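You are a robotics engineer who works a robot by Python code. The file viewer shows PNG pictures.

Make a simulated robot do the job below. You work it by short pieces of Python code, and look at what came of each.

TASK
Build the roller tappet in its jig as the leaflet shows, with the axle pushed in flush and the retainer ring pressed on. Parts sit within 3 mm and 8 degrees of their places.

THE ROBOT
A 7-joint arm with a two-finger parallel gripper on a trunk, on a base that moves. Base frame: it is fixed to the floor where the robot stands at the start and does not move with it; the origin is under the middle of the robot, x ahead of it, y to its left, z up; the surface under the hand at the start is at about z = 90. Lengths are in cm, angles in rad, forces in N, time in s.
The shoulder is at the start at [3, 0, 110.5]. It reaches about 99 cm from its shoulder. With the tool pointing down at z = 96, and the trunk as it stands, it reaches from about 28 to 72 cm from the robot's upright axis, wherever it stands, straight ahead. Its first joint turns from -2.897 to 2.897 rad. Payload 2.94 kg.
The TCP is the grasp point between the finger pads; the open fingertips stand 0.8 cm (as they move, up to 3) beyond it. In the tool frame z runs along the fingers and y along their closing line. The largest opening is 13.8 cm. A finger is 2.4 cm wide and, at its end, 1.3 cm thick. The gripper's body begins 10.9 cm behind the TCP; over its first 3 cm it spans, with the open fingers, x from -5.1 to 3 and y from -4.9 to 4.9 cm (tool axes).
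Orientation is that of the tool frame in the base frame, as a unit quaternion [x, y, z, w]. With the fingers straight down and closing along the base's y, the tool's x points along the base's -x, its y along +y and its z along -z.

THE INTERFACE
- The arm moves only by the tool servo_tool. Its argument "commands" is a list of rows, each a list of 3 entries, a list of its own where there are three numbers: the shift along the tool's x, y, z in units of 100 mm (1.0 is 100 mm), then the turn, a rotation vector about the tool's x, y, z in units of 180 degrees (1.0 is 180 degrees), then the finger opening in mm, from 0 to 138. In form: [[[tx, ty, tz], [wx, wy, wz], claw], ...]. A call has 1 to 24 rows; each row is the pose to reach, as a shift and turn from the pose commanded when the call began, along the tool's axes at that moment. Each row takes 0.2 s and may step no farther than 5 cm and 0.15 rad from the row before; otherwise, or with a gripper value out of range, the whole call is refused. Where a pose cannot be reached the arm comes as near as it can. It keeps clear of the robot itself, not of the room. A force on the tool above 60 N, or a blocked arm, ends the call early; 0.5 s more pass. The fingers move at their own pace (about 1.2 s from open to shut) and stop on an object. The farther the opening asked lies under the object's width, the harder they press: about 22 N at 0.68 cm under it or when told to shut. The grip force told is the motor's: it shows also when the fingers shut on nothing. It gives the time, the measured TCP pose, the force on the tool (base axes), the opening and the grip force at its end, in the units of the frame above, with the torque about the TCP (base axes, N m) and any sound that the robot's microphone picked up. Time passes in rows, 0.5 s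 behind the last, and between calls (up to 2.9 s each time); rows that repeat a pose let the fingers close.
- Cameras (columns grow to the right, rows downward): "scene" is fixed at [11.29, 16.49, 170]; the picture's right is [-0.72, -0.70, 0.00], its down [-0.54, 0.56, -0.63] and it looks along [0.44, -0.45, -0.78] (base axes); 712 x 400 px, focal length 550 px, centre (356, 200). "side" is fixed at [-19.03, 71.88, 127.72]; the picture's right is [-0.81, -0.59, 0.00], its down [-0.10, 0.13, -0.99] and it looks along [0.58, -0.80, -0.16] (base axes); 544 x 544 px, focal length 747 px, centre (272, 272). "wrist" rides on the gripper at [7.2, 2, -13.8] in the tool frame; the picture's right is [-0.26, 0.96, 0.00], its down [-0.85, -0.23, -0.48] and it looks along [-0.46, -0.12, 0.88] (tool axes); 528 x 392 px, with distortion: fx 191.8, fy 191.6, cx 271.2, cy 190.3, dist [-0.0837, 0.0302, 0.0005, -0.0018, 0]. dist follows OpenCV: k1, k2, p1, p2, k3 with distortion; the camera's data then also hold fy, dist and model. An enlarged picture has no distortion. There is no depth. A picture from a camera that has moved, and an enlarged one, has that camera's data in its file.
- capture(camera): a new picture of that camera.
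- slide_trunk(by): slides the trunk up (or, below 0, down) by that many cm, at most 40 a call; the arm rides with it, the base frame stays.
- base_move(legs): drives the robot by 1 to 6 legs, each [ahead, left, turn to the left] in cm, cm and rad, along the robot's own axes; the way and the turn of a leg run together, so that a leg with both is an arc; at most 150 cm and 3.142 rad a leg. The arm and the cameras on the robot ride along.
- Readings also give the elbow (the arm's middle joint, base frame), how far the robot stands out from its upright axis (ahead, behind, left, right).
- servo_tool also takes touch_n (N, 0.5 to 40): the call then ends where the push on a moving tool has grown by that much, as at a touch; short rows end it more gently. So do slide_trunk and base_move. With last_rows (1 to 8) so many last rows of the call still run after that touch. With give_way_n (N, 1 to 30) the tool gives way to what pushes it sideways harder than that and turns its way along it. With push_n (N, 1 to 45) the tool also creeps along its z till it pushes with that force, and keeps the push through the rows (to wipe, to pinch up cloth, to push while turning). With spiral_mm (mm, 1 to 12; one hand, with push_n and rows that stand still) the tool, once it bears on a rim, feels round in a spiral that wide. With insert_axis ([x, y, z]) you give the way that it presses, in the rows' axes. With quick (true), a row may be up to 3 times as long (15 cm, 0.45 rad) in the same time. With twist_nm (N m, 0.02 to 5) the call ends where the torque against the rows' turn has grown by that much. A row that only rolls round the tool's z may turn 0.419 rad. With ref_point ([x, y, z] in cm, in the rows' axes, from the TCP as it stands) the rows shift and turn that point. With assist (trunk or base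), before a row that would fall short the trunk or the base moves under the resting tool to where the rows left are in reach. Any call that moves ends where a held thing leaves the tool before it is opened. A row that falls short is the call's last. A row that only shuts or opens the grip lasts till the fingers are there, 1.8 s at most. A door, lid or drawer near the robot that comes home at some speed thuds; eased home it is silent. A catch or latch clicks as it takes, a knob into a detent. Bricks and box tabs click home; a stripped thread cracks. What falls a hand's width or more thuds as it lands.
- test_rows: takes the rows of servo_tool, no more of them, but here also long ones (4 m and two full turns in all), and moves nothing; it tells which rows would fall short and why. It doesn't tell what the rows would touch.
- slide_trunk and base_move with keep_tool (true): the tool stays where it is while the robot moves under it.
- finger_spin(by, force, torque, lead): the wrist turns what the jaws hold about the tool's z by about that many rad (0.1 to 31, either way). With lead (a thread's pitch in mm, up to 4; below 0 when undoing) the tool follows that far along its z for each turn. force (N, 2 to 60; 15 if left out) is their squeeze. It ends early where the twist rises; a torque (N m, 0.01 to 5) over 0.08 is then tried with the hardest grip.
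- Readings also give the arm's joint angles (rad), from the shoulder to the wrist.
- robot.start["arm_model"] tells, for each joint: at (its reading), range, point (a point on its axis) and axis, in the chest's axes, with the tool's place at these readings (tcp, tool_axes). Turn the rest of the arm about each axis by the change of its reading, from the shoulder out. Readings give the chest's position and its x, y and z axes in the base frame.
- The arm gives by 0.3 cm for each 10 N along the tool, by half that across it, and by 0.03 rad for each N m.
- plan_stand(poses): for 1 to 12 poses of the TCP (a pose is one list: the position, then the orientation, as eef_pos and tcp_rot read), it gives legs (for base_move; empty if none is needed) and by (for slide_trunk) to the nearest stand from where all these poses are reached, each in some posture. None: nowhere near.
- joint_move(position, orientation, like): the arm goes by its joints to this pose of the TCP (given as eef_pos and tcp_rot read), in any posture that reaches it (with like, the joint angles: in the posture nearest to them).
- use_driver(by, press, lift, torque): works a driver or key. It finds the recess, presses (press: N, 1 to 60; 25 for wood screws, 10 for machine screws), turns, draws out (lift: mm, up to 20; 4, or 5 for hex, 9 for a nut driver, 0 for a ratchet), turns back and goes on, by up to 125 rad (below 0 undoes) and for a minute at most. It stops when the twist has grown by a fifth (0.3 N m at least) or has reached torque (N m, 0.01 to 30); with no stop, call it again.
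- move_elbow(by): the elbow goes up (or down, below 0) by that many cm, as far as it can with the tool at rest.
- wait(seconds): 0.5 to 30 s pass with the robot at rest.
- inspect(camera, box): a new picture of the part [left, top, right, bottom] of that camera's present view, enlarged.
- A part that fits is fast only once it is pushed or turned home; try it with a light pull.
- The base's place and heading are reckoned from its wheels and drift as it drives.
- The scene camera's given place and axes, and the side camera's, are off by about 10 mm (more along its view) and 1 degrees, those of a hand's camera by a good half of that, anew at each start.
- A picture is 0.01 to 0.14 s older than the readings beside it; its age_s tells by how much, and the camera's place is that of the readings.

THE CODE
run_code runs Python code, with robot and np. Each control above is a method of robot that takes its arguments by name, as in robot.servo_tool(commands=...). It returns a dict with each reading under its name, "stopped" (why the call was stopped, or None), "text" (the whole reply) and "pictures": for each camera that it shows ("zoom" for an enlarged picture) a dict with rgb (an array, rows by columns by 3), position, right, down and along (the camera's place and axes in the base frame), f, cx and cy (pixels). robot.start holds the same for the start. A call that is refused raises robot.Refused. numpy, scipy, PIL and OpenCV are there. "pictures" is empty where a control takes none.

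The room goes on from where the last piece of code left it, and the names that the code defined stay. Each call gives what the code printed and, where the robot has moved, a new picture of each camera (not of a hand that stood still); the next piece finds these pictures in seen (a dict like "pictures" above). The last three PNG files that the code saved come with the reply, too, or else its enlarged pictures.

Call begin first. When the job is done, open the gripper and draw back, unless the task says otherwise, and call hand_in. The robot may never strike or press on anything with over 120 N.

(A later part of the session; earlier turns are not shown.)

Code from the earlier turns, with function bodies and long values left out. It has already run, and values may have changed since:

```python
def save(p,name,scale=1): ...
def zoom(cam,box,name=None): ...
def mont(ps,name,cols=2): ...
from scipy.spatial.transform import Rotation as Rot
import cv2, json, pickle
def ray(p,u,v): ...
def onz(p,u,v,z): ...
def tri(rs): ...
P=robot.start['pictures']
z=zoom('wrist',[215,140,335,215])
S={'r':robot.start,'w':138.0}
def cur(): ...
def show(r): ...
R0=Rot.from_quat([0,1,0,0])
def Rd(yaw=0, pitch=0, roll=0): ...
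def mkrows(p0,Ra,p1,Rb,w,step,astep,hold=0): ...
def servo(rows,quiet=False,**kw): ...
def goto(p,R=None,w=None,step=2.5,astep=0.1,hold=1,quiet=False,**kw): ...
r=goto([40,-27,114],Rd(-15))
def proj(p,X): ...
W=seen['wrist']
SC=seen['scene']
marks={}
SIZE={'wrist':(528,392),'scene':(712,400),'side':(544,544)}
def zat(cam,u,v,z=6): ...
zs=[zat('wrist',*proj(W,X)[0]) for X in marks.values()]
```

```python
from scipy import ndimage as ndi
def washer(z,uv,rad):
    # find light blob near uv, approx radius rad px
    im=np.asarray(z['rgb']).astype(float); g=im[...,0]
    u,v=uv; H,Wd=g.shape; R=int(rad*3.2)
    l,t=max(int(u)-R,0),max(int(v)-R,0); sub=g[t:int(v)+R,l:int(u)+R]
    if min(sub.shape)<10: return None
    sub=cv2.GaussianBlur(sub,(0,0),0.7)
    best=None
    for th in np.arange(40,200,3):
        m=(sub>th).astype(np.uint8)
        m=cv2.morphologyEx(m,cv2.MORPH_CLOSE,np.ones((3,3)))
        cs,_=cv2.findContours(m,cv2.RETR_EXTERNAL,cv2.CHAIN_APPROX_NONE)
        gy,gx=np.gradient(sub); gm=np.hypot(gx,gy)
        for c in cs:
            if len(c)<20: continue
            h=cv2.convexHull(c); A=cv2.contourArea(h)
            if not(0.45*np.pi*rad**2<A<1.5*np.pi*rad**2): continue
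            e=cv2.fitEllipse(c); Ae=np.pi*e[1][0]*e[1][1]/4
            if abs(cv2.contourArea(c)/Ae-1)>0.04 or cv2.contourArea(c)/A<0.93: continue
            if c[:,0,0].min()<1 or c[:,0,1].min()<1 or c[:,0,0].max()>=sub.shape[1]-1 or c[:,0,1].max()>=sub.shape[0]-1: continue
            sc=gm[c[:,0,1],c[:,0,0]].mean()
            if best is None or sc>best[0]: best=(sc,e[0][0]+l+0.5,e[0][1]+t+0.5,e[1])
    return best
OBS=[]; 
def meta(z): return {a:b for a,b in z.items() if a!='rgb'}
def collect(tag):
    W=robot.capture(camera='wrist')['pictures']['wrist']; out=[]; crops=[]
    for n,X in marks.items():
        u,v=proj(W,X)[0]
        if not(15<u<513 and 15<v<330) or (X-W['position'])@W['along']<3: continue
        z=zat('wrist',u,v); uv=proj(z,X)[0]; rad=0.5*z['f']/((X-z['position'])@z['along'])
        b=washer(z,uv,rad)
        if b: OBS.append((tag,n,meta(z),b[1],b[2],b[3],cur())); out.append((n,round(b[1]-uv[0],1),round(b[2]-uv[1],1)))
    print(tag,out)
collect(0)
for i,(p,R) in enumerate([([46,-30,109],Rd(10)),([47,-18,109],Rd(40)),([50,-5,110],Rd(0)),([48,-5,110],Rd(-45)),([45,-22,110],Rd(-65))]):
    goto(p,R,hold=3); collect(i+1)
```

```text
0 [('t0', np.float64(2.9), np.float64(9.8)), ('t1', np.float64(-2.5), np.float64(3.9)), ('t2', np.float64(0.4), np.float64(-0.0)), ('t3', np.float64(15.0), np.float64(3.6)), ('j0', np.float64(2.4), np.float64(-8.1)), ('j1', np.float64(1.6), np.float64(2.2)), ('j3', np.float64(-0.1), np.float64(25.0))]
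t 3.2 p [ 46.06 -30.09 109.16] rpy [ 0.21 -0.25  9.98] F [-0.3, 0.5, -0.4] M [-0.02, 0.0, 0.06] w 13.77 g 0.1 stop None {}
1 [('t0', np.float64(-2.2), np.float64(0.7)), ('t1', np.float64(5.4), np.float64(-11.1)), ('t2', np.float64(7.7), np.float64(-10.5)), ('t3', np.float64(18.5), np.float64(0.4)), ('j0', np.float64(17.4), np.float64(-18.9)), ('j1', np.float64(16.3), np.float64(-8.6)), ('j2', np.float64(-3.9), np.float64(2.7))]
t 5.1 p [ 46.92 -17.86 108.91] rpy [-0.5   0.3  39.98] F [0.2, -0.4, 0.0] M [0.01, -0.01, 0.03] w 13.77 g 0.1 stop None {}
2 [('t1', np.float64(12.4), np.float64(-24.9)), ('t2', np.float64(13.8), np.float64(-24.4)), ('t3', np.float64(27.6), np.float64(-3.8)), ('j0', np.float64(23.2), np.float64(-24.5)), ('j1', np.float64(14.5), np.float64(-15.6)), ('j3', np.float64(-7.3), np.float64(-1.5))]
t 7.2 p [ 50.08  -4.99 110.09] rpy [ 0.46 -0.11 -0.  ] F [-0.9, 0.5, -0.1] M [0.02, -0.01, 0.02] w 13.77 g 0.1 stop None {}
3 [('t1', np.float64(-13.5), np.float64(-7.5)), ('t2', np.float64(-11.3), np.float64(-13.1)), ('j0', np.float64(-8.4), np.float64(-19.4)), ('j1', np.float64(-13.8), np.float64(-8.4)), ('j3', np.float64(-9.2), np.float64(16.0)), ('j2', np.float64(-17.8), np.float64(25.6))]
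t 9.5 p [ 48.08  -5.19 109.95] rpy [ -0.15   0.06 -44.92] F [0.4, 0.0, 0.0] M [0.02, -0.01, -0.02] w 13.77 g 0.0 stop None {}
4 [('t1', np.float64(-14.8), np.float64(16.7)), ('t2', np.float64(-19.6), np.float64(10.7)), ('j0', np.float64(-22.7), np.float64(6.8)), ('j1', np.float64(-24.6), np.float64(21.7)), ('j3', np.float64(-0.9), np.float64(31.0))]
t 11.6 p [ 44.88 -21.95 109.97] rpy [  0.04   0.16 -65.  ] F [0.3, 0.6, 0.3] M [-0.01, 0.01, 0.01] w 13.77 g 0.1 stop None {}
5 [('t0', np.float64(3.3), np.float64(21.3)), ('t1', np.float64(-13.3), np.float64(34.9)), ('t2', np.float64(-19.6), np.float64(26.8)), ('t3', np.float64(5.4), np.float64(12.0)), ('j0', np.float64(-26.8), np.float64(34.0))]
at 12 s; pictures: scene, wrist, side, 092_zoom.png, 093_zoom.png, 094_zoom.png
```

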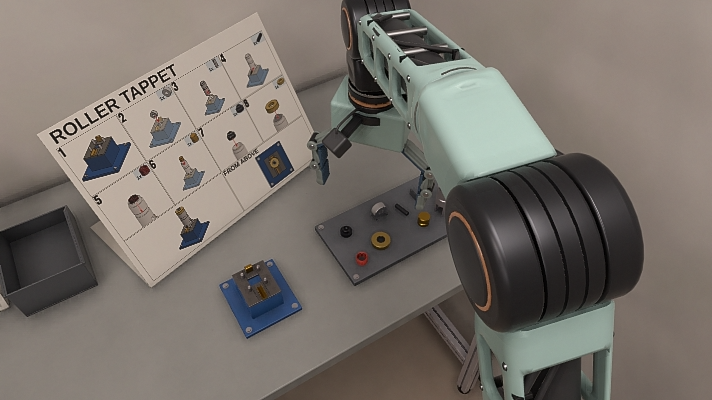

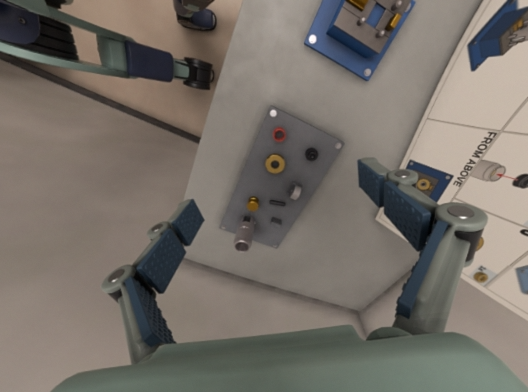

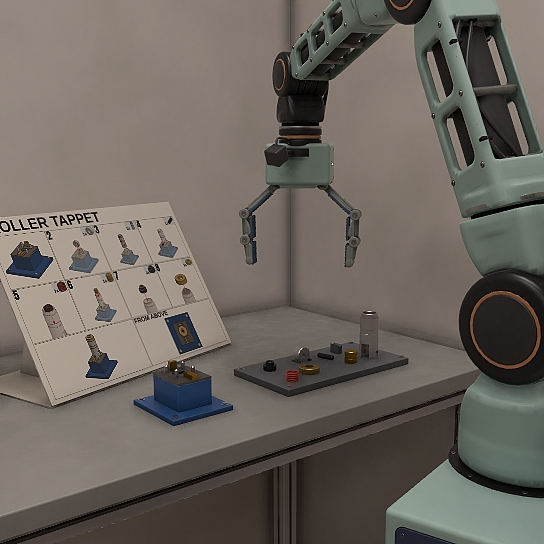

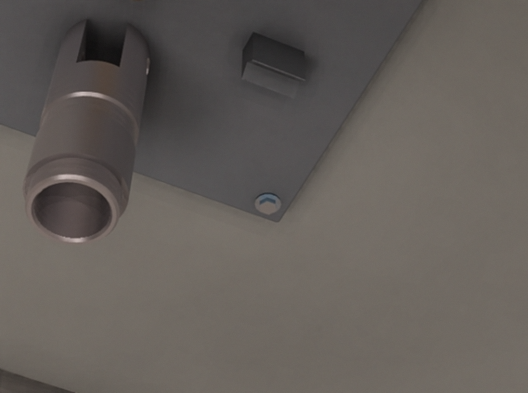

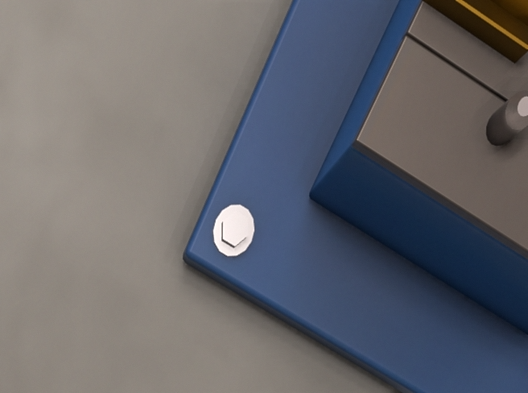

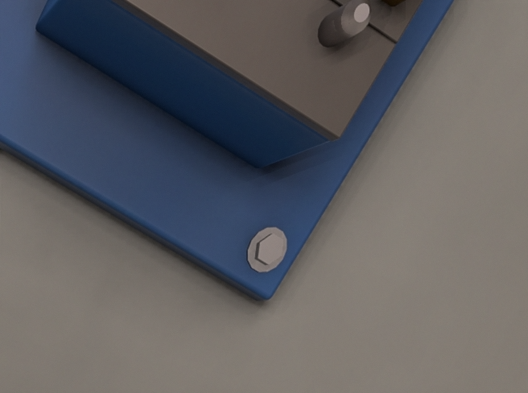

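```python
for i,(p,R) in enumerate([([48,-20,109],Rd(-15,-20,0)),([47,-12,108],Rd(0,20,0)),([47,-14,111],Rd(0,0,20)),([47,-22,112],Rd(0,0,-20)),([50,-6,104],Rd(0,0,0))]):
    goto(p,R,hold=3); collect(i+6)
from scipy.optimize import least_squares
def corr(p,c):
    # apply camera-frame correction c=(rotvec, t) to picture meta
    M=np.stack([p['right'],p['down'],p['along']],1)
    U,_,Vt=np.linalg.svd(M); M=U@Vt
    M2=M@Rot.from_rotvec(c[:3]).as_matrix()
    q=dict(p); q['right'],q['down'],q['along']=M2[:,0],M2[:,1],M2[:,2]; q['position']=np.array(p['position'])+M@c[3:6]
    return q
names=list(marks)
def res(x):
    c=x[:6]; X=x[6:30].reshape(8,3); out=[]
    for o in OBS:
        q=corr(o[2],c); out+=list(proj(q,X[names.index(o[1])])[0]-np.array(o[3:5]))
    return np.array(out)
x0=np.r_[np.zeros(6),np.concatenate([marks[n] for n in names])]
sol=least_squares(res,x0,loss='soft_l1',f_scale=2)
print(np.degrees(sol.x[:3]),sol.x[3:6]); print(dict(zip(names,sol.x[6:].reshape(8,3))))
rr=res(sol.x).reshape(-1,2)
for t in sorted(set(o[0] for o in OBS)):
    print(t,[(o[1],np.round(e,1).tolist()) for o,e in zip(OBS,rr) if o[0]==t])
```

```text
t 14.3 p [ 47.96 -19.85 109.08] rpy [ -0.24 -20.25 -15.02] F [1.1, -1.0, -0.2] M [-0.02, -0.02, 0.0] w 13.77 g 0.0 stop None {}
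6 [('t1', np.float64(-19.6), np.float64(-4.5)), ('t2', np.float64(-10.6), np.float64(-5.5)), ('j0', np.float64(-7.4), np.float64(-29.8)), ('j1', np.float64(-6.2), np.float64(-19.1)), ('j3', np.float64(-8.8), np.float64(21.7))]
t 16.7 p [ 46.99 -12.09 108.22] rpy [ 0.28 20.15  0.28] F [0.9, -0.4, -0.1] M [0.03, 0.02, 0.02] w 13.77 g 0.2 stop None {}
7 [('t1', np.float64(-11.9), np.float64(-8.4)), ('t2', np.float64(-12.0), np.float64(-17.9)), ('j0', np.float64(-9.6), np.float64(-16.9)), ('j3', np.float64(-15.9), np.float64(18.7))]
t 18.4 p [ 47.13 -13.92 110.92] rpy [19.7  -0.09 -0.13] F [0.0, 0.3, -0.4] M [-0.02, 0.0, 0.0] w 13.77 g 0.0 stop None {}
8 [('t1', np.float64(-18.6), np.float64(-4.5)), ('t2', np.float64(-15.8), np.float64(-8.0)), ('j0', np.float64(-11.3), np.float64(-14.2)), ('j1', np.float64(-11.4), np.float64(-3.0)), ('j3', np.float64(-13.0), np.float64(21.3))]
t 20.5 p [ 46.93 -21.97 111.91] rpy [-19.81   0.     0.  ] F [-1.1, -0.6, 0.0] M [0.0, 0.02, -0.03] w 13.77 g 0.0 stop None {}
9 [('t0', np.float64(5.8), np.float64(3.9)), ('t1', np.float64(-2.7), np.float64(-9.4)), ('t2', np.float64(1.9), np.float64(-12.2)), ('t3', np.float64(17.6), np.float64(1.4)), ('j0', np.float64(11.5), np.float64(-24.3)), ('j1', np.float64(6.3), np.float64(-14.2)), ('j2', np.float64(-3.4), np.float64(14.9))]
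t 22.8 p [ 49.92  -5.98 103.93] rpy [-0.11  0.    0.  ] F [-0.3, 0.2, -0.2] M [-0.01, 0.0, 0.01] w 13.77 g 0.1 stop None {}
10 [('t1', np.float64(-22.7), np.float64(-10.1)), ('j0', np.float64(-12.9), np.float64(-24.8)), ('j1', np.float64(-17.1), np.float64(-11.0)), ('j3', np.float64(-13.7), np.float64(18.0)), ('j2', np.float64(-21.8), np.float64(29.1))]
[-0.065 -0.915 -0.549] [ 0.02  -0.565  0.317]
{'t0': array([ 37.599, -41.805,  91.571]), 't1': array([ 44.071, -17.575,  91.411]), 't2': array([ 55.833, -20.718,  91.461]), 't3': array([ 49.272, -44.912,  91.702]), 'j0': array([47.742, -6.886, 91.026]), 'j1': array([49.865,  1.037, 91.038]), 'j3': array([56.827, -9.294, 91.04 ]), 'j2': array([58.592, -1.26 , 91.158])}
0 [('t0', [-1.5, -0.1]), ('t1', [-2.2, -1.0]), ('t2', [-2.6, -1.2]), ('t3', [-2.3, -0.4]), ('j0', [-2.4, -0.9]), ('j1', [-1.6, -1.0]), ('j3', [-2.2, -1.1])]
1 [('t0', [1.1, 0.3]), ('t1', [0.3, -0.1]), ('t2', [-0.2, -0.7]), ('t3', [-0.2, 0.5]), ('j0', [-0.7, -0.2]), ('j1', [-1.3, -0.1]), ('j2', [2.3, 13.4])]
2 [('t1', [-0.5, 2.0]), ('t2', [0.6, 1.9]), ('t3', [1.6, 3.4]), ('j0', [-0.2, 0.7]), ('j1', [-0.0, 0.4]), ('j3', [0.7, 1.1])]
3 [('t1', [-1.1, -1.7]), ('t2', [-1.3, -1.4]), ('j0', [-0.7, -2.0]), ('j1', [0.2, -1.5]), ('j3', [-0.2, -1.5]), ('j2', [2.2, -10.2])]
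4 [('t1', [0.6, 0.6]), ('t2', [0.0, 1.2]), ('j0', [0.8, 1.9]), ('j1', [2.3, 2.1]), ('j3', [1.4, 1.6])]
5 [('t0', [1.0, -0.0]), ('t1', [1.6, 0.0]), ('t2', [1.6, 0.1]), ('t3', [-1.0, 1.3]), ('j0', [2.0, -1.0])]
6 [('t1', [-1.4, 0.2]), ('t2', [-1.3, 0.1]), ('j0', [-1.2, 0.4]), ('j1', [-0.1, 1.1]), ('j3', [-0.8, 0.4])]
7 [('t1', [0.4, 3.1]), ('t2', [0.5, 3.3]), ('j0', [1.2, 2.8]), ('j3', [1.7, 3.1])]
8 [('t1', [1.3, -1.3]), ('t2', [1.6, -1.6]), ('j0', [1.2, -1.7]), ('j1', [1.6, -1.8]), ('j3', [1.7, -1.9])]
9 [('t0', [-0.7, -0.6]), ('t1', [1.2, -0.9]), ('t2', [0.2, -0.4]), ('t3', [-2.0, -0.9]), ('j0', [1.8, -0.7]), ('j1', [3.5, -0.2]), ('j2', [-7.1, 4.0])]
10 [('t1', [-0.4, -0.1]), ('j0', [-2.4, -0.2]), ('j1', [-2.7, 0.0]), ('j3', [-1.7, -0.9]), ('j2', [-0.4, -10.2])]
at 23 s; pictures: scene, wrist, side, 141_zoom.png, 142_zoom.png, 143_zoom.png
```

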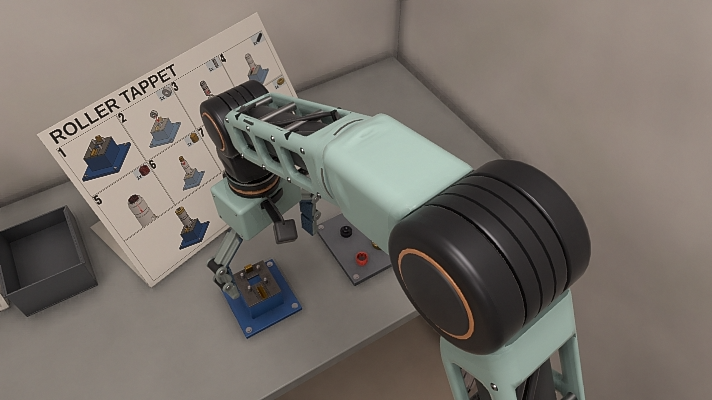

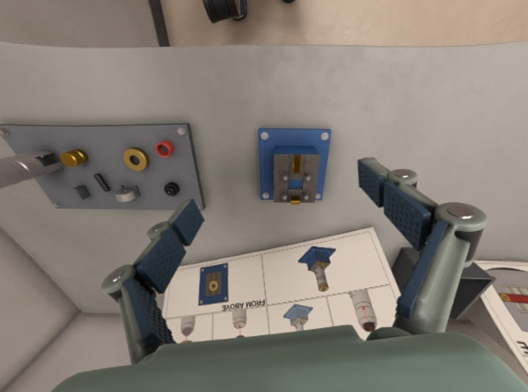

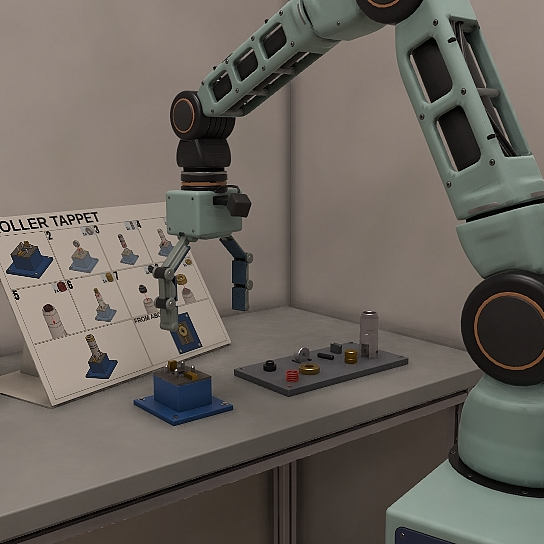

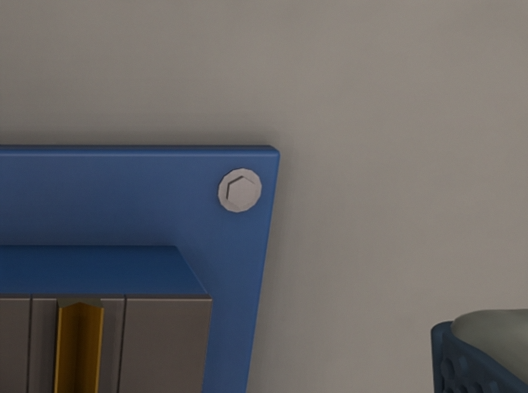

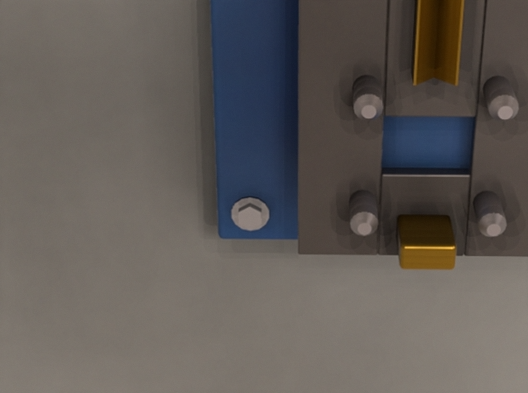

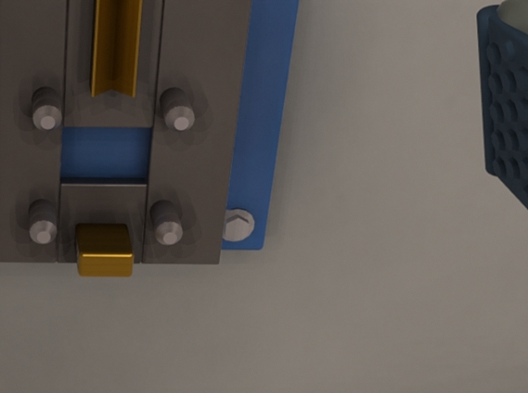

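```python
OB=[o for o in OBS if o[1]!='j2']
tags=sorted(set(o[0] for o in OB)); nm=[n for n in names if n!='j2']
def pert(q,d,tcp):
    Rm=Rot.from_rotvec(d[:3]); q=dict(q)
    for k in('right','down','along'): q[k]=Rm.apply(q[k])
    q['position']=Rm.apply(q['position']-tcp)+tcp+d[3:]; return q
def unpack(x):
    X={n:np.r_[x[8+2*i:10+2*i],x[6] if n[0]=='t' else x[7]] for i,n in enumerate(nm)}
    return x[:6],X,x[22:].reshape(-1,6)
def res2(x):
    c,X,D=unpack(x); out=[]
    for o in OB:
        q=pert(corr(o[2],c),D[tags.index(o[0])],o[6][0]); out+=list((proj(q,X[o[1]])[0]-np.array(o[3:5]))/0.7)
    return np.r_[out,(D[:,:3]/0.001).ravel(),(D[:,3:]/0.03).ravel()]
x0=np.r_[sol.x[:6],91.5,91.0,np.concatenate([marks[n][:2] for n in nm]),np.zeros(6*len(tags))]
s2=least_squares(res2,x0,loss='soft_l1',f_scale=2)
CW,MK,D=unpack(s2.x); print(np.degrees(CW[:3]),CW[3:]); print(MK); print(np.c_[np.degrees(D[:,:3]),D[:,3:]])
cov=np.linalg.inv(s2.jac.T@s2.jac); print('sd',np.sqrt(np.diag(cov))[:10], 'rms',np.sqrt(np.mean(s2.fun[:2*len(OB)]**2))*0.7)
TA=np.radians(-15); U=np.array([np.cos(TA),np.sin(TA),0]); V=np.array([-np.sin(TA),np.cos(TA),0]); Z=np.array([0,0,1.])
def T(X): X=np.asarray(X); return np.stack([X@U,X@V,X[...,2]],-1)
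def B(u,v=None,z=None):
    a=np.asarray(u if v is None else [u,v,z],float); return a[...,0:1]*U+a[...,1:2]*V+a[...,2:3]*Z
print({n:T(X) for n,X in MK.items()})
CC={'wrist':CW,'scene':np.zeros(6),'side':np.zeros(6)}
def zc(cam,X,z=6):
    base=robot.capture(camera=cam)['pictures'][cam] if cam=='wrist' else robot.start['pictures'][cam]
    u,v=proj(corr(base,CC[cam]),X)[0]
    p=zat(cam,u,v,z); q=corr(p,CC[cam]); q['raw']=meta(p); q['cam']=cam; q['tcp']=cur(); return q
J1=zc('wrist',B(53,6.6,95.5)); save(J1,'a.png',2)
```

```text
[ 0.048 -0.902 -0.566] [ 0.01  -0.496  0.294]
{'t0': array([ 37.569, -41.896,  91.464]), 't1': array([ 44.054, -17.572,  91.464]), 't2': array([ 55.831, -20.708,  91.464]), 't3': array([ 49.355, -45.059,  91.464]), 'j0': array([47.725, -6.881, 91.07 ]), 'j1': array([49.836,  1.034, 91.07 ]), 'j3': array([56.804, -9.296, 91.07 ])}
[[-0.044  0.057 -0.017 -0.035 -0.034  0.005]
 [-0.043  0.009 -0.012 -0.002  0.015 -0.003]
 [ 0.082 -0.037  0.076  0.035  0.019 -0.047]
 [ 0.     0.045 -0.008 -0.04   0.004  0.004]
 [-0.019 -0.036 -0.042  0.028 -0.02   0.018]
 [ 0.007 -0.026 -0.012  0.021  0.005  0.012]
 [-0.006  0.002 -0.031  0.001 -0.022  0.   ]
 [ 0.005 -0.056  0.027  0.051  0.01   0.029]
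 [ 0.051  0.029  0.032 -0.021  0.049 -0.004]
 [ 0.016  0.017  0.001 -0.013  0.013  0.016]
 [-0.015  0.011 -0.002 -0.02  -0.037 -0.045]]
sd [0.001 0.001 0.001 0.044 0.05  0.058 0.074 0.077 0.043 0.051] rms 0.25212148591710387
{'t0': array([ 47.132, -30.745,  91.464]), 't1': array([47.101, -5.571, 91.464]), 't2': array([59.288, -5.553, 91.464]), 't3': array([ 59.335, -30.75 ,  91.464]), 'j0': array([47.88 ,  5.705, 91.07 ]), 'j1': array([47.87 , 13.897, 91.07 ]), 'j3': array([57.274,  5.722, 91.07 ])}
at 23 s; pictures: a.png
```

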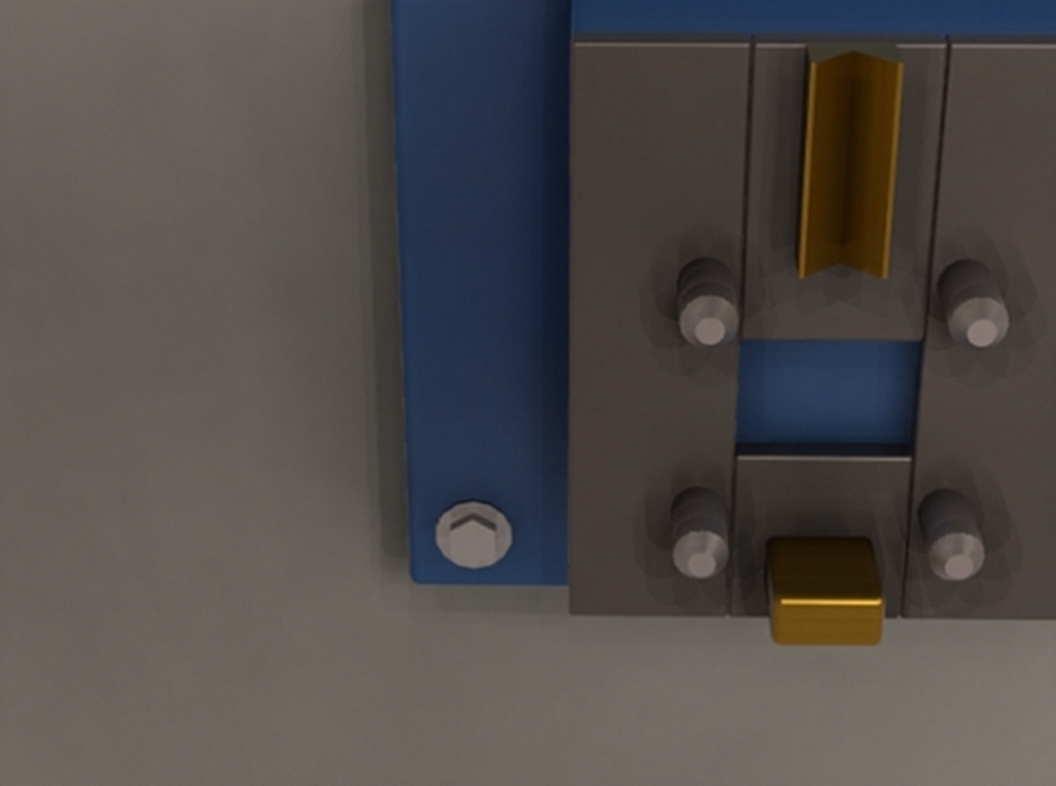

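```python
J1=zc('wrist',B(53,9.8,95.5)); save(J1,'a.png',2)
goto(B(55,3,105),Rd(-15,25,0),hold=3)
J2=zc('wrist',B(53,9.8,95.5),5); save(J2,'b.png',2)
goto(B(50,9.8,106),Rd(-15,-22,0),hold=3)
J3=zc('wrist',B(53,9.8,95.5),6); save(J3,'c.png',2)
print(T(J1['position']),T(J2['position']),T(J3['position']))
```

```text
t 24.7 p [ 54.07 -11.4  105.07] rpy [ -0.17  25.02 -15.1 ] F [0.1, 0.7, 0.7] M [0.0, 0.01, 0.0] w 13.77 g 0.0 stop None {}
t 27.2 p [ 50.71  -3.53 106.03] rpy [  0.17 -22.08 -15.25] F [-0.1, -0.2, 0.3] M [-0.01, -0.02, -0.03] w 13.77 g 0.1 stop None {}
[ 42.101   7.188 117.375] [ 54.135   4.954 120.331] [ 38.011  11.64  115.616]
at 27 s; pictures: scene, wrist, side, a.png, b.png, c.png
```

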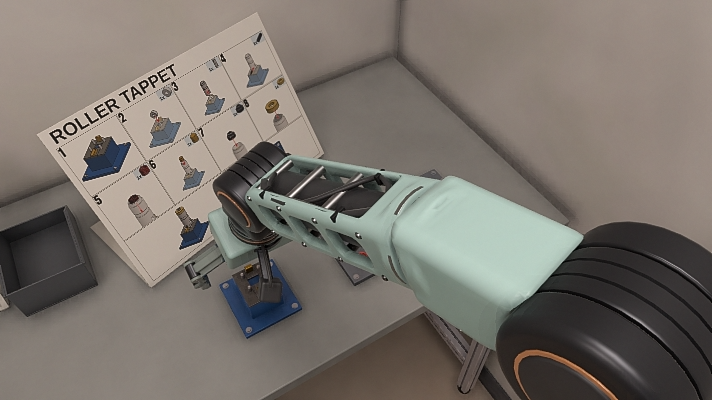

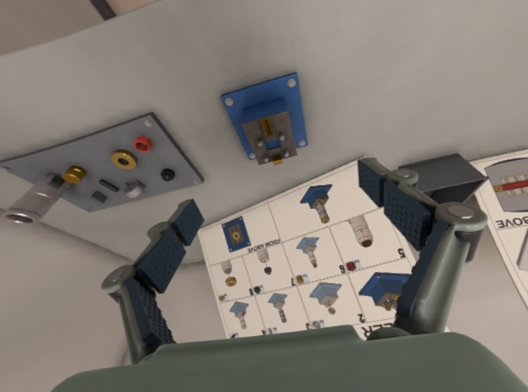

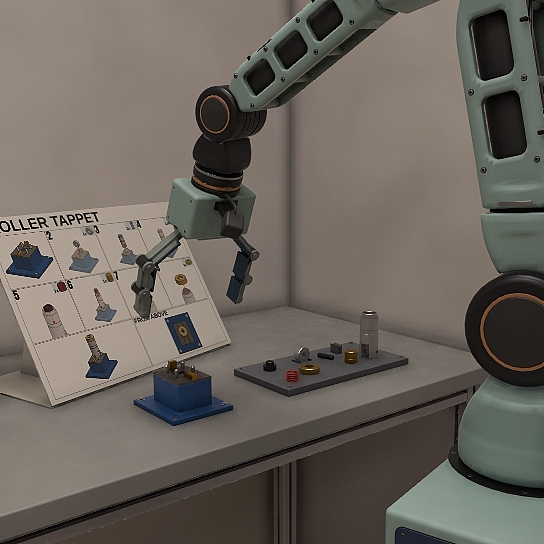

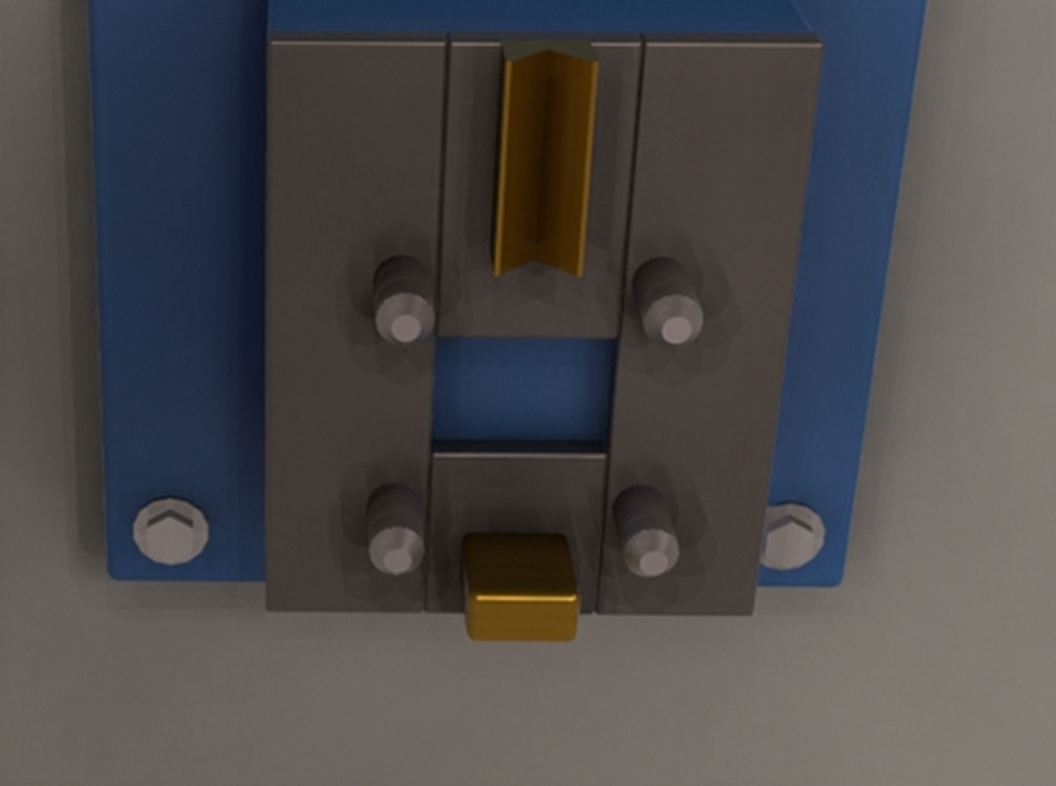

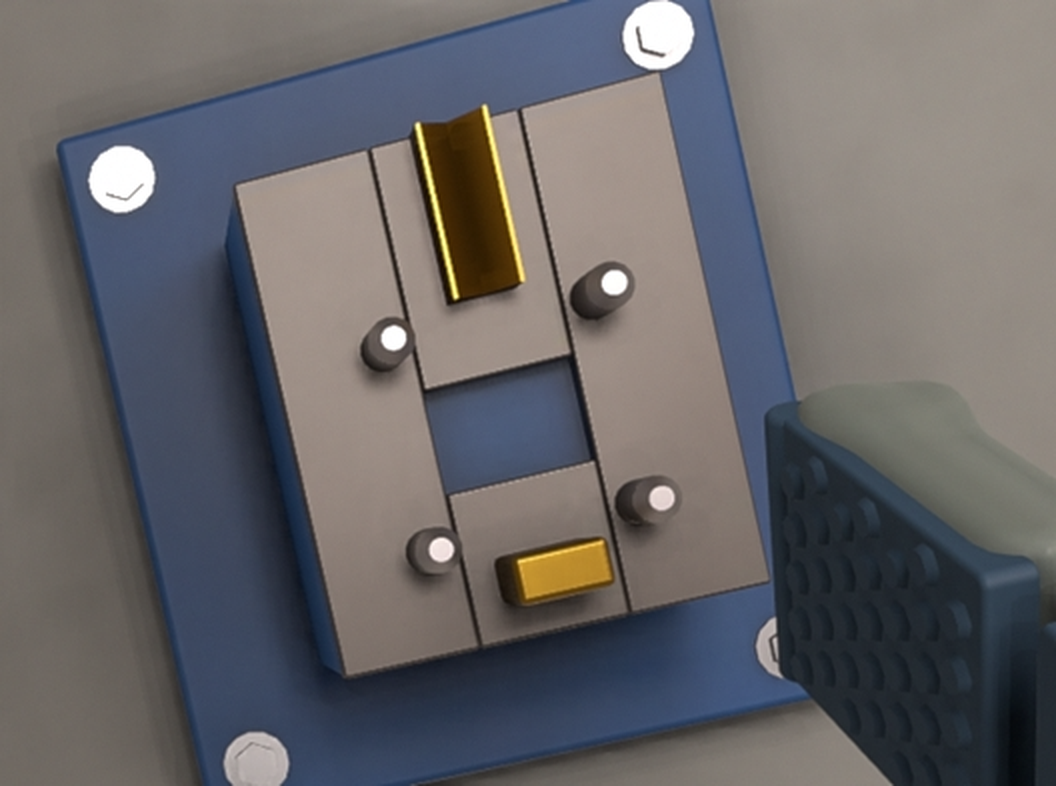

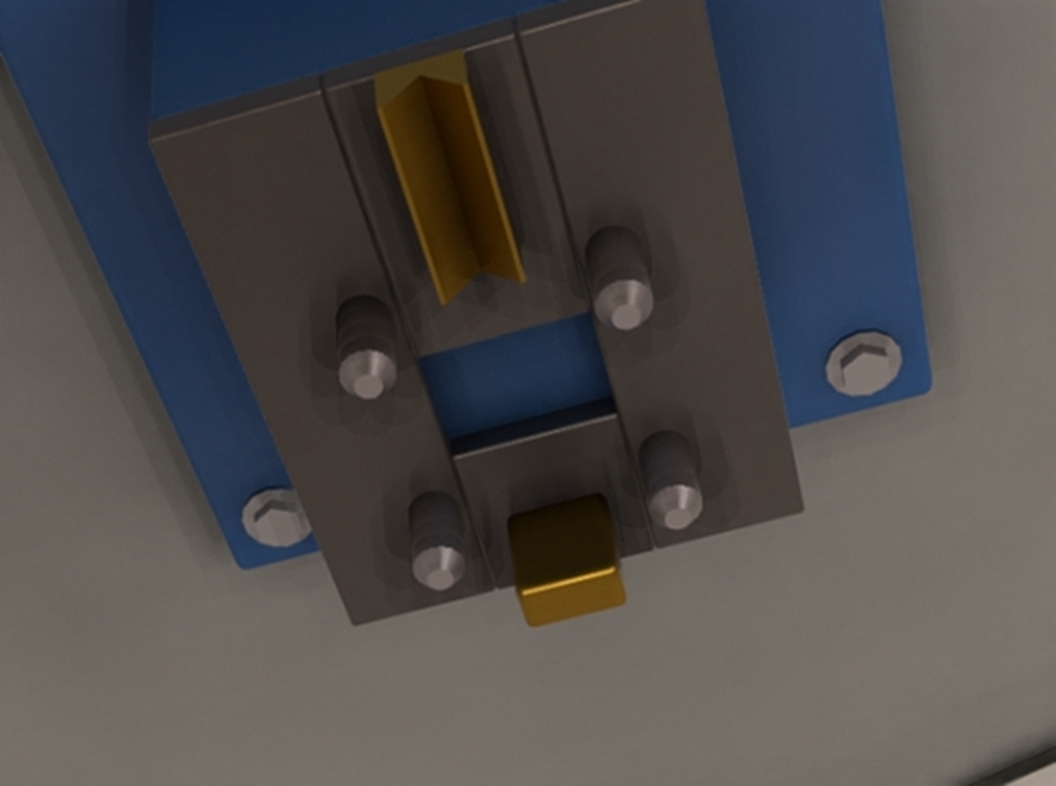

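```python
feat={
'pinNR':[(405,328),(393,338),(368,385)],
'pinNL':[(676,330),(614,283),(626,316)],
'pinFR':[(397,561),(441,550),(441,576)],
'pinFL':[(652,562),(661,498),(677,517)],
'pkNR':[(437,338),(425,390),(419,357)],
'pkNL':[(618,339),(570,355),(590,313)],
'pkFR':[(432,454),(448,495),(454,458)],
'pkFL':[(608,455),(595,461),(617,414)],
'plNR':[(271,41),(235,185),(151,141)],
'plFR':[(267,610),(345,678),(354,626)],
'plFL':[(753,614),(769,581),(803,510)],
'vFR':[(497,275),(454,300),(443,303)],
'vFL':[(581,276),(522,281),(524,281)],
'vNR':[(506,62),(417,124),(380,110)],
'vNL':[(597,63),(485,105),(467,85)],
'vNbot':[(550,50),(449,123),(422,76)],
'vFbot':[(535,261),(485,292),(481,271)],
'stNR':[(470,598),(514,561),(522,592)],
'stNL':[(577,598),(604,539),(616,570)],
'stFR':[(470,640),(523,604),(529,627)],
}
JF={}
for n,l in feat.items():
    X,e=tri([ray(q,u/2,v/2) for q,(u,v) in zip((J1,J2,J3),l)]); JF[n]=X; print(n,T(X),np.round(e,3))
goto(B(45,-8,116),Rd(-15),hold=1)
A1=zc('side',B(53,9.8,94),5); A2=zc('side',B(53,-11,92),5); A3=zc('side',B(53,-25,94),5)
save(A1,'a.png',2);save(A2,'b.png',2);save(A3,'c.png',2)
```

```text
pinNR [51.884  8.409 96.165] [0.083 0.014 0.095]
pinNL [51.885 11.168 96.169] [0.089 0.013 0.095]
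pinFR [54.651  8.421 96.152] [0.088 0.008 0.096]
pinFL [54.633 11.163 96.18 ] [0.084 0.013 0.094]
pkNR [52.549  8.837 94.976] [0.08  0.011 0.089]
pkNL [52.553 10.763 94.988] [0.101 0.024 0.085]
pkFR [53.978  8.837 94.983] [0.079 0.01  0.083]
pkFL [53.982 10.772 94.965] [0.099 0.016 0.101]
plNR [49.269  7.01  94.939] [0.077 0.023 0.093]
plFR [56.064  7.001 94.962] [0.084 0.014 0.089]
plFL [56.039 12.593 94.967] [0.104 0.018 0.096]
vFR [51.544  9.357 95.592] [0.099 0.018 0.095]
vFL [51.527 10.226 95.626] [0.098 0.016 0.092]
vNR [49.247  9.354 95.622] [0.066 0.019 0.083]
vNL [49.24  10.231 95.643] [0.085 0.015 0.09 ]
vNbot [49.255  9.816 95.22 ] [0.077 0.027 0.1  ]
vFbot [51.511  9.799 95.277] [0.084 0.014 0.095]
stNR [54.997  9.237 96.346] [0.069 0.002 0.07 ]
stNL [54.969 10.353 96.396] [0.084 0.011 0.082]
stFR [55.537  9.226 96.355] [0.093 0.014 0.104]
t 29.6 p [ 41.31 -19.42 116.04] rpy [  0.11   0.01 -14.59] F [0.3, -0.4, 0.1] M [-0.01, 0.0, 0.01] w 13.77 g 0.0 stop None {}
at 30 s; pictures: scene, wrist, side, a.png, b.png, c.png
```

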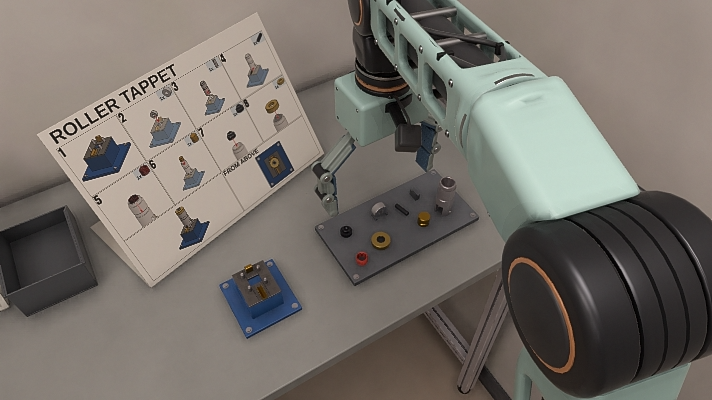

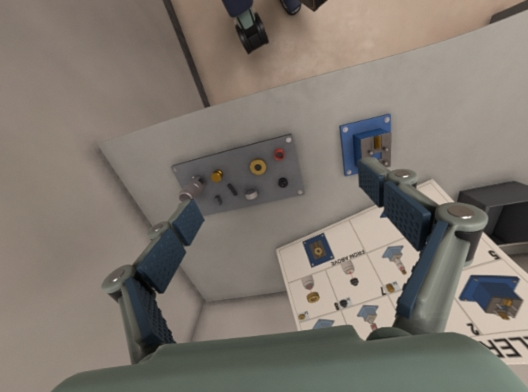

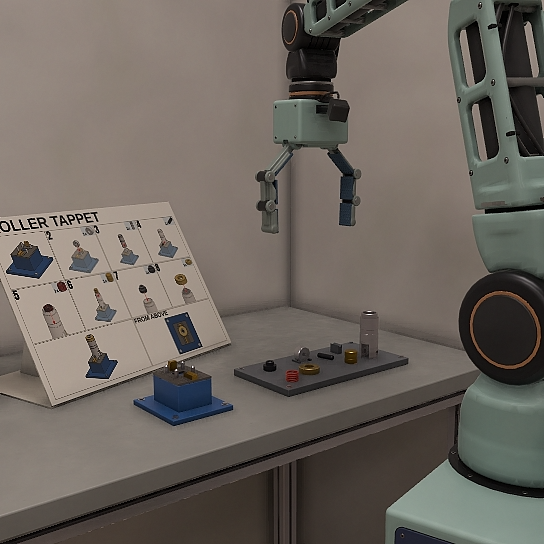

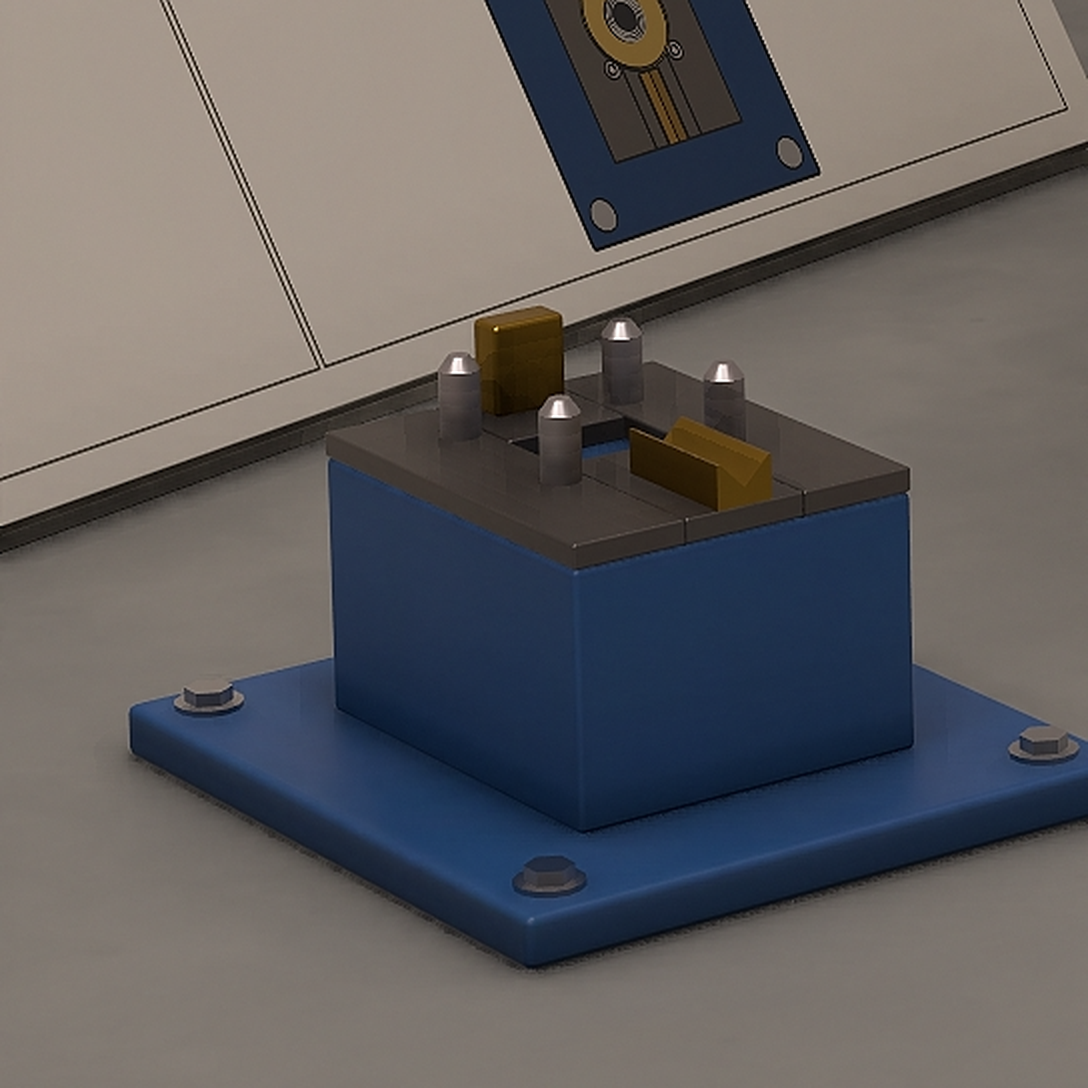

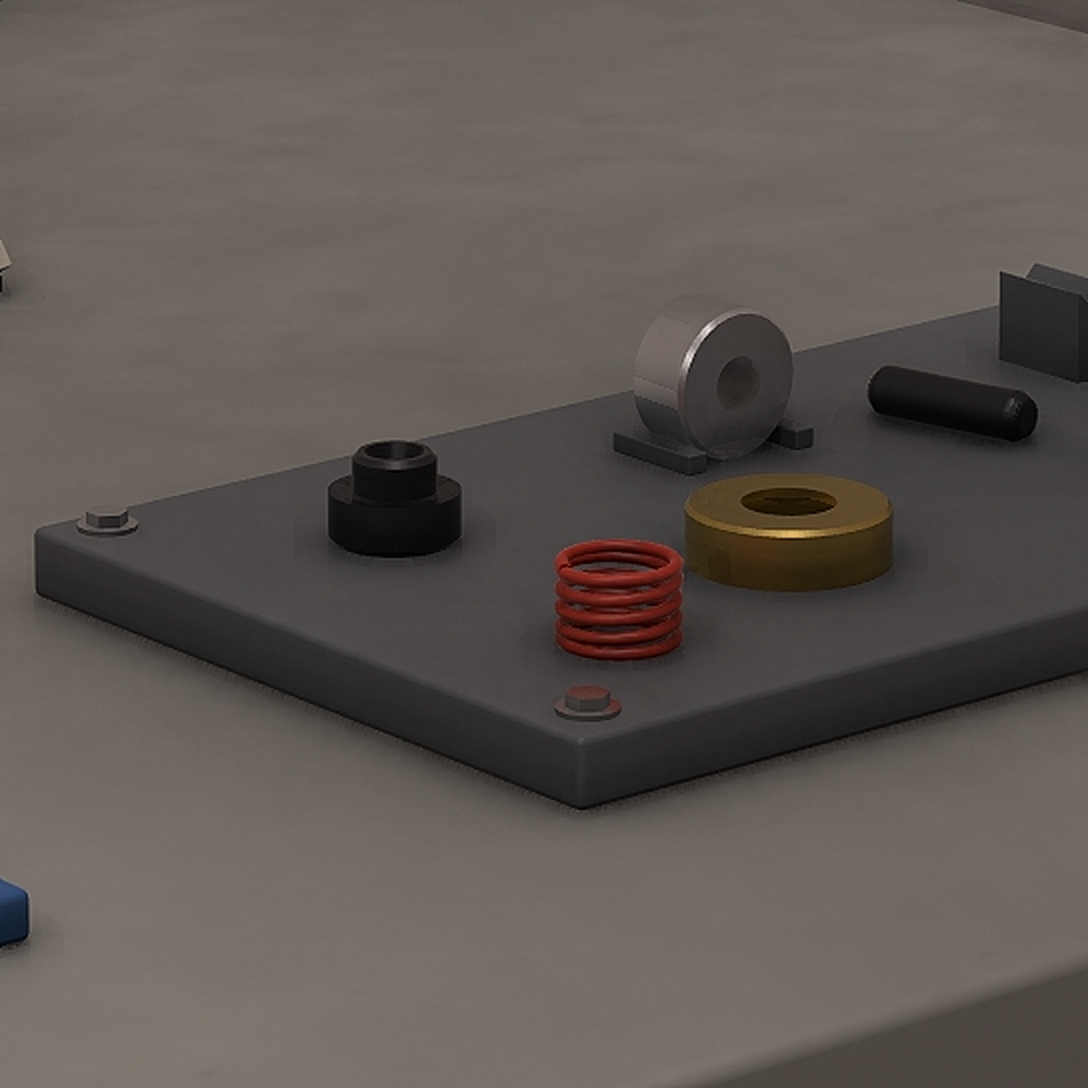

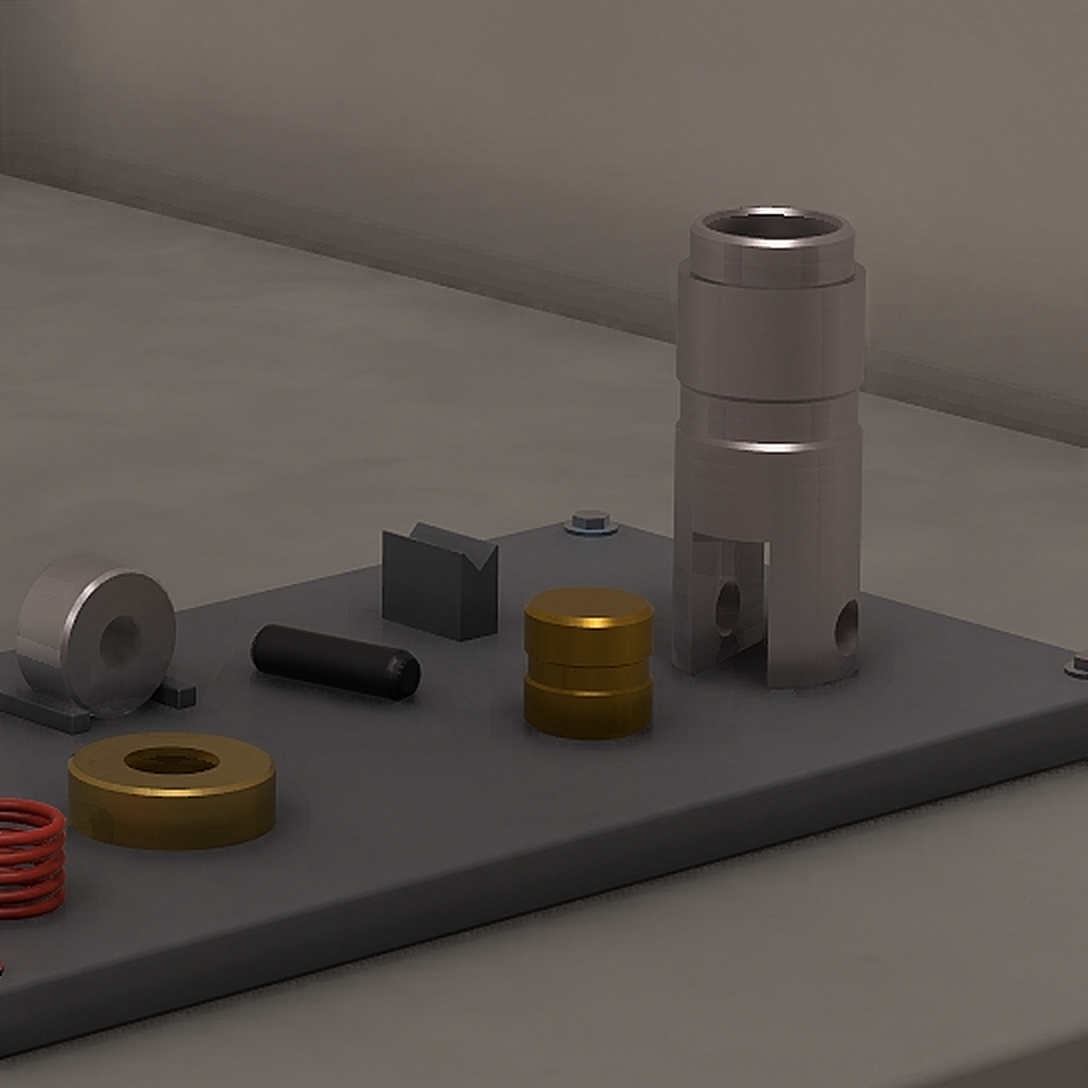

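```python
JU,JV,JZ=53.27,9.80,94.97
K3={'pinNR':B(JU-1.38,JV-1.38,96.17),'pinNL':B(JU-1.38,JV+1.38,96.17),'pinFR':B(JU+1.38,JV-1.38,96.17),'pinFL':B(JU+1.38,JV+1.38,96.17),
'plNR':B(JU-4,JV-2.8,JZ),'plNL':B(JU-4,JV+2.8,JZ),'plFR':B(JU+2.8,JV-2.8,JZ),'plFL':B(JU+2.8,JV+2.8,JZ)}
K3.update(MK); K3['j2']=MK['j1']+MK['j3']-MK['j0']
so=[(A1,'pinFL',457,354),(A1,'pinFR',621,320),(A1,'pinNL',559,397),(A1,'pinNR',724,362),(A1,'plFL',327,433),(A1,'plNL',576,545),(A1,'plNR',909,467),(A1,'plFR',651,362),(A1,'j2',209,699),(A1,'j1',549,877),(A1,'j0',1043,746),(A2,'t2',107,524),(A2,'t1',588,706),(A3,'t3',591,528)]
def fitcam(obs):
    def f(c): return np.r_[np.concatenate([proj(corr(q['raw'],c),K3[n])[0]-np.array([u,v])/2 for q,n,u,v in obs]),c[:3]/0.02,c[3:]/1.0]
    s=least_squares(f,np.zeros(6)); print(np.degrees(s.x[:3]),s.x[3:]); print([(o[1],np.round(e,1).tolist()) for o,e in zip(obs,s.fun[:-6].reshape(-1,2))]); return s.x
CC['side']=fitcam(so)
C1=zc('scene',B(53,9.8,94),5); C2=zc('scene',B(53,-18,92),3.2)
save(C1,'a.png',2);save(C2,'b.png',2)
```

```text
[ 0.016 -0.133 -0.036] [-0.801  0.703  1.534]
[('pinFL', [-0.3, 1.6]), ('pinFR', [-0.1, 1.6]), ('pinNL', [-0.3, 2.0]), ('pinNR', [0.2, 1.8]), ('plFL', [-2.7, 0.2]), ('plNL', [-1.8, 1.6]), ('plNR', [1.4, 2.0]), ('plFR', [0.9, 0.7]), ('j2', [-0.9, -3.9]), ('j1', [1.0, -3.6]), ('j0', [1.7, -2.2]), ('t2', [-0.2, -1.6]), ('t1', [1.1, -1.1]), ('t3', [0.0, 1.0])]
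at 30 s; pictures: a.png, b.png
```

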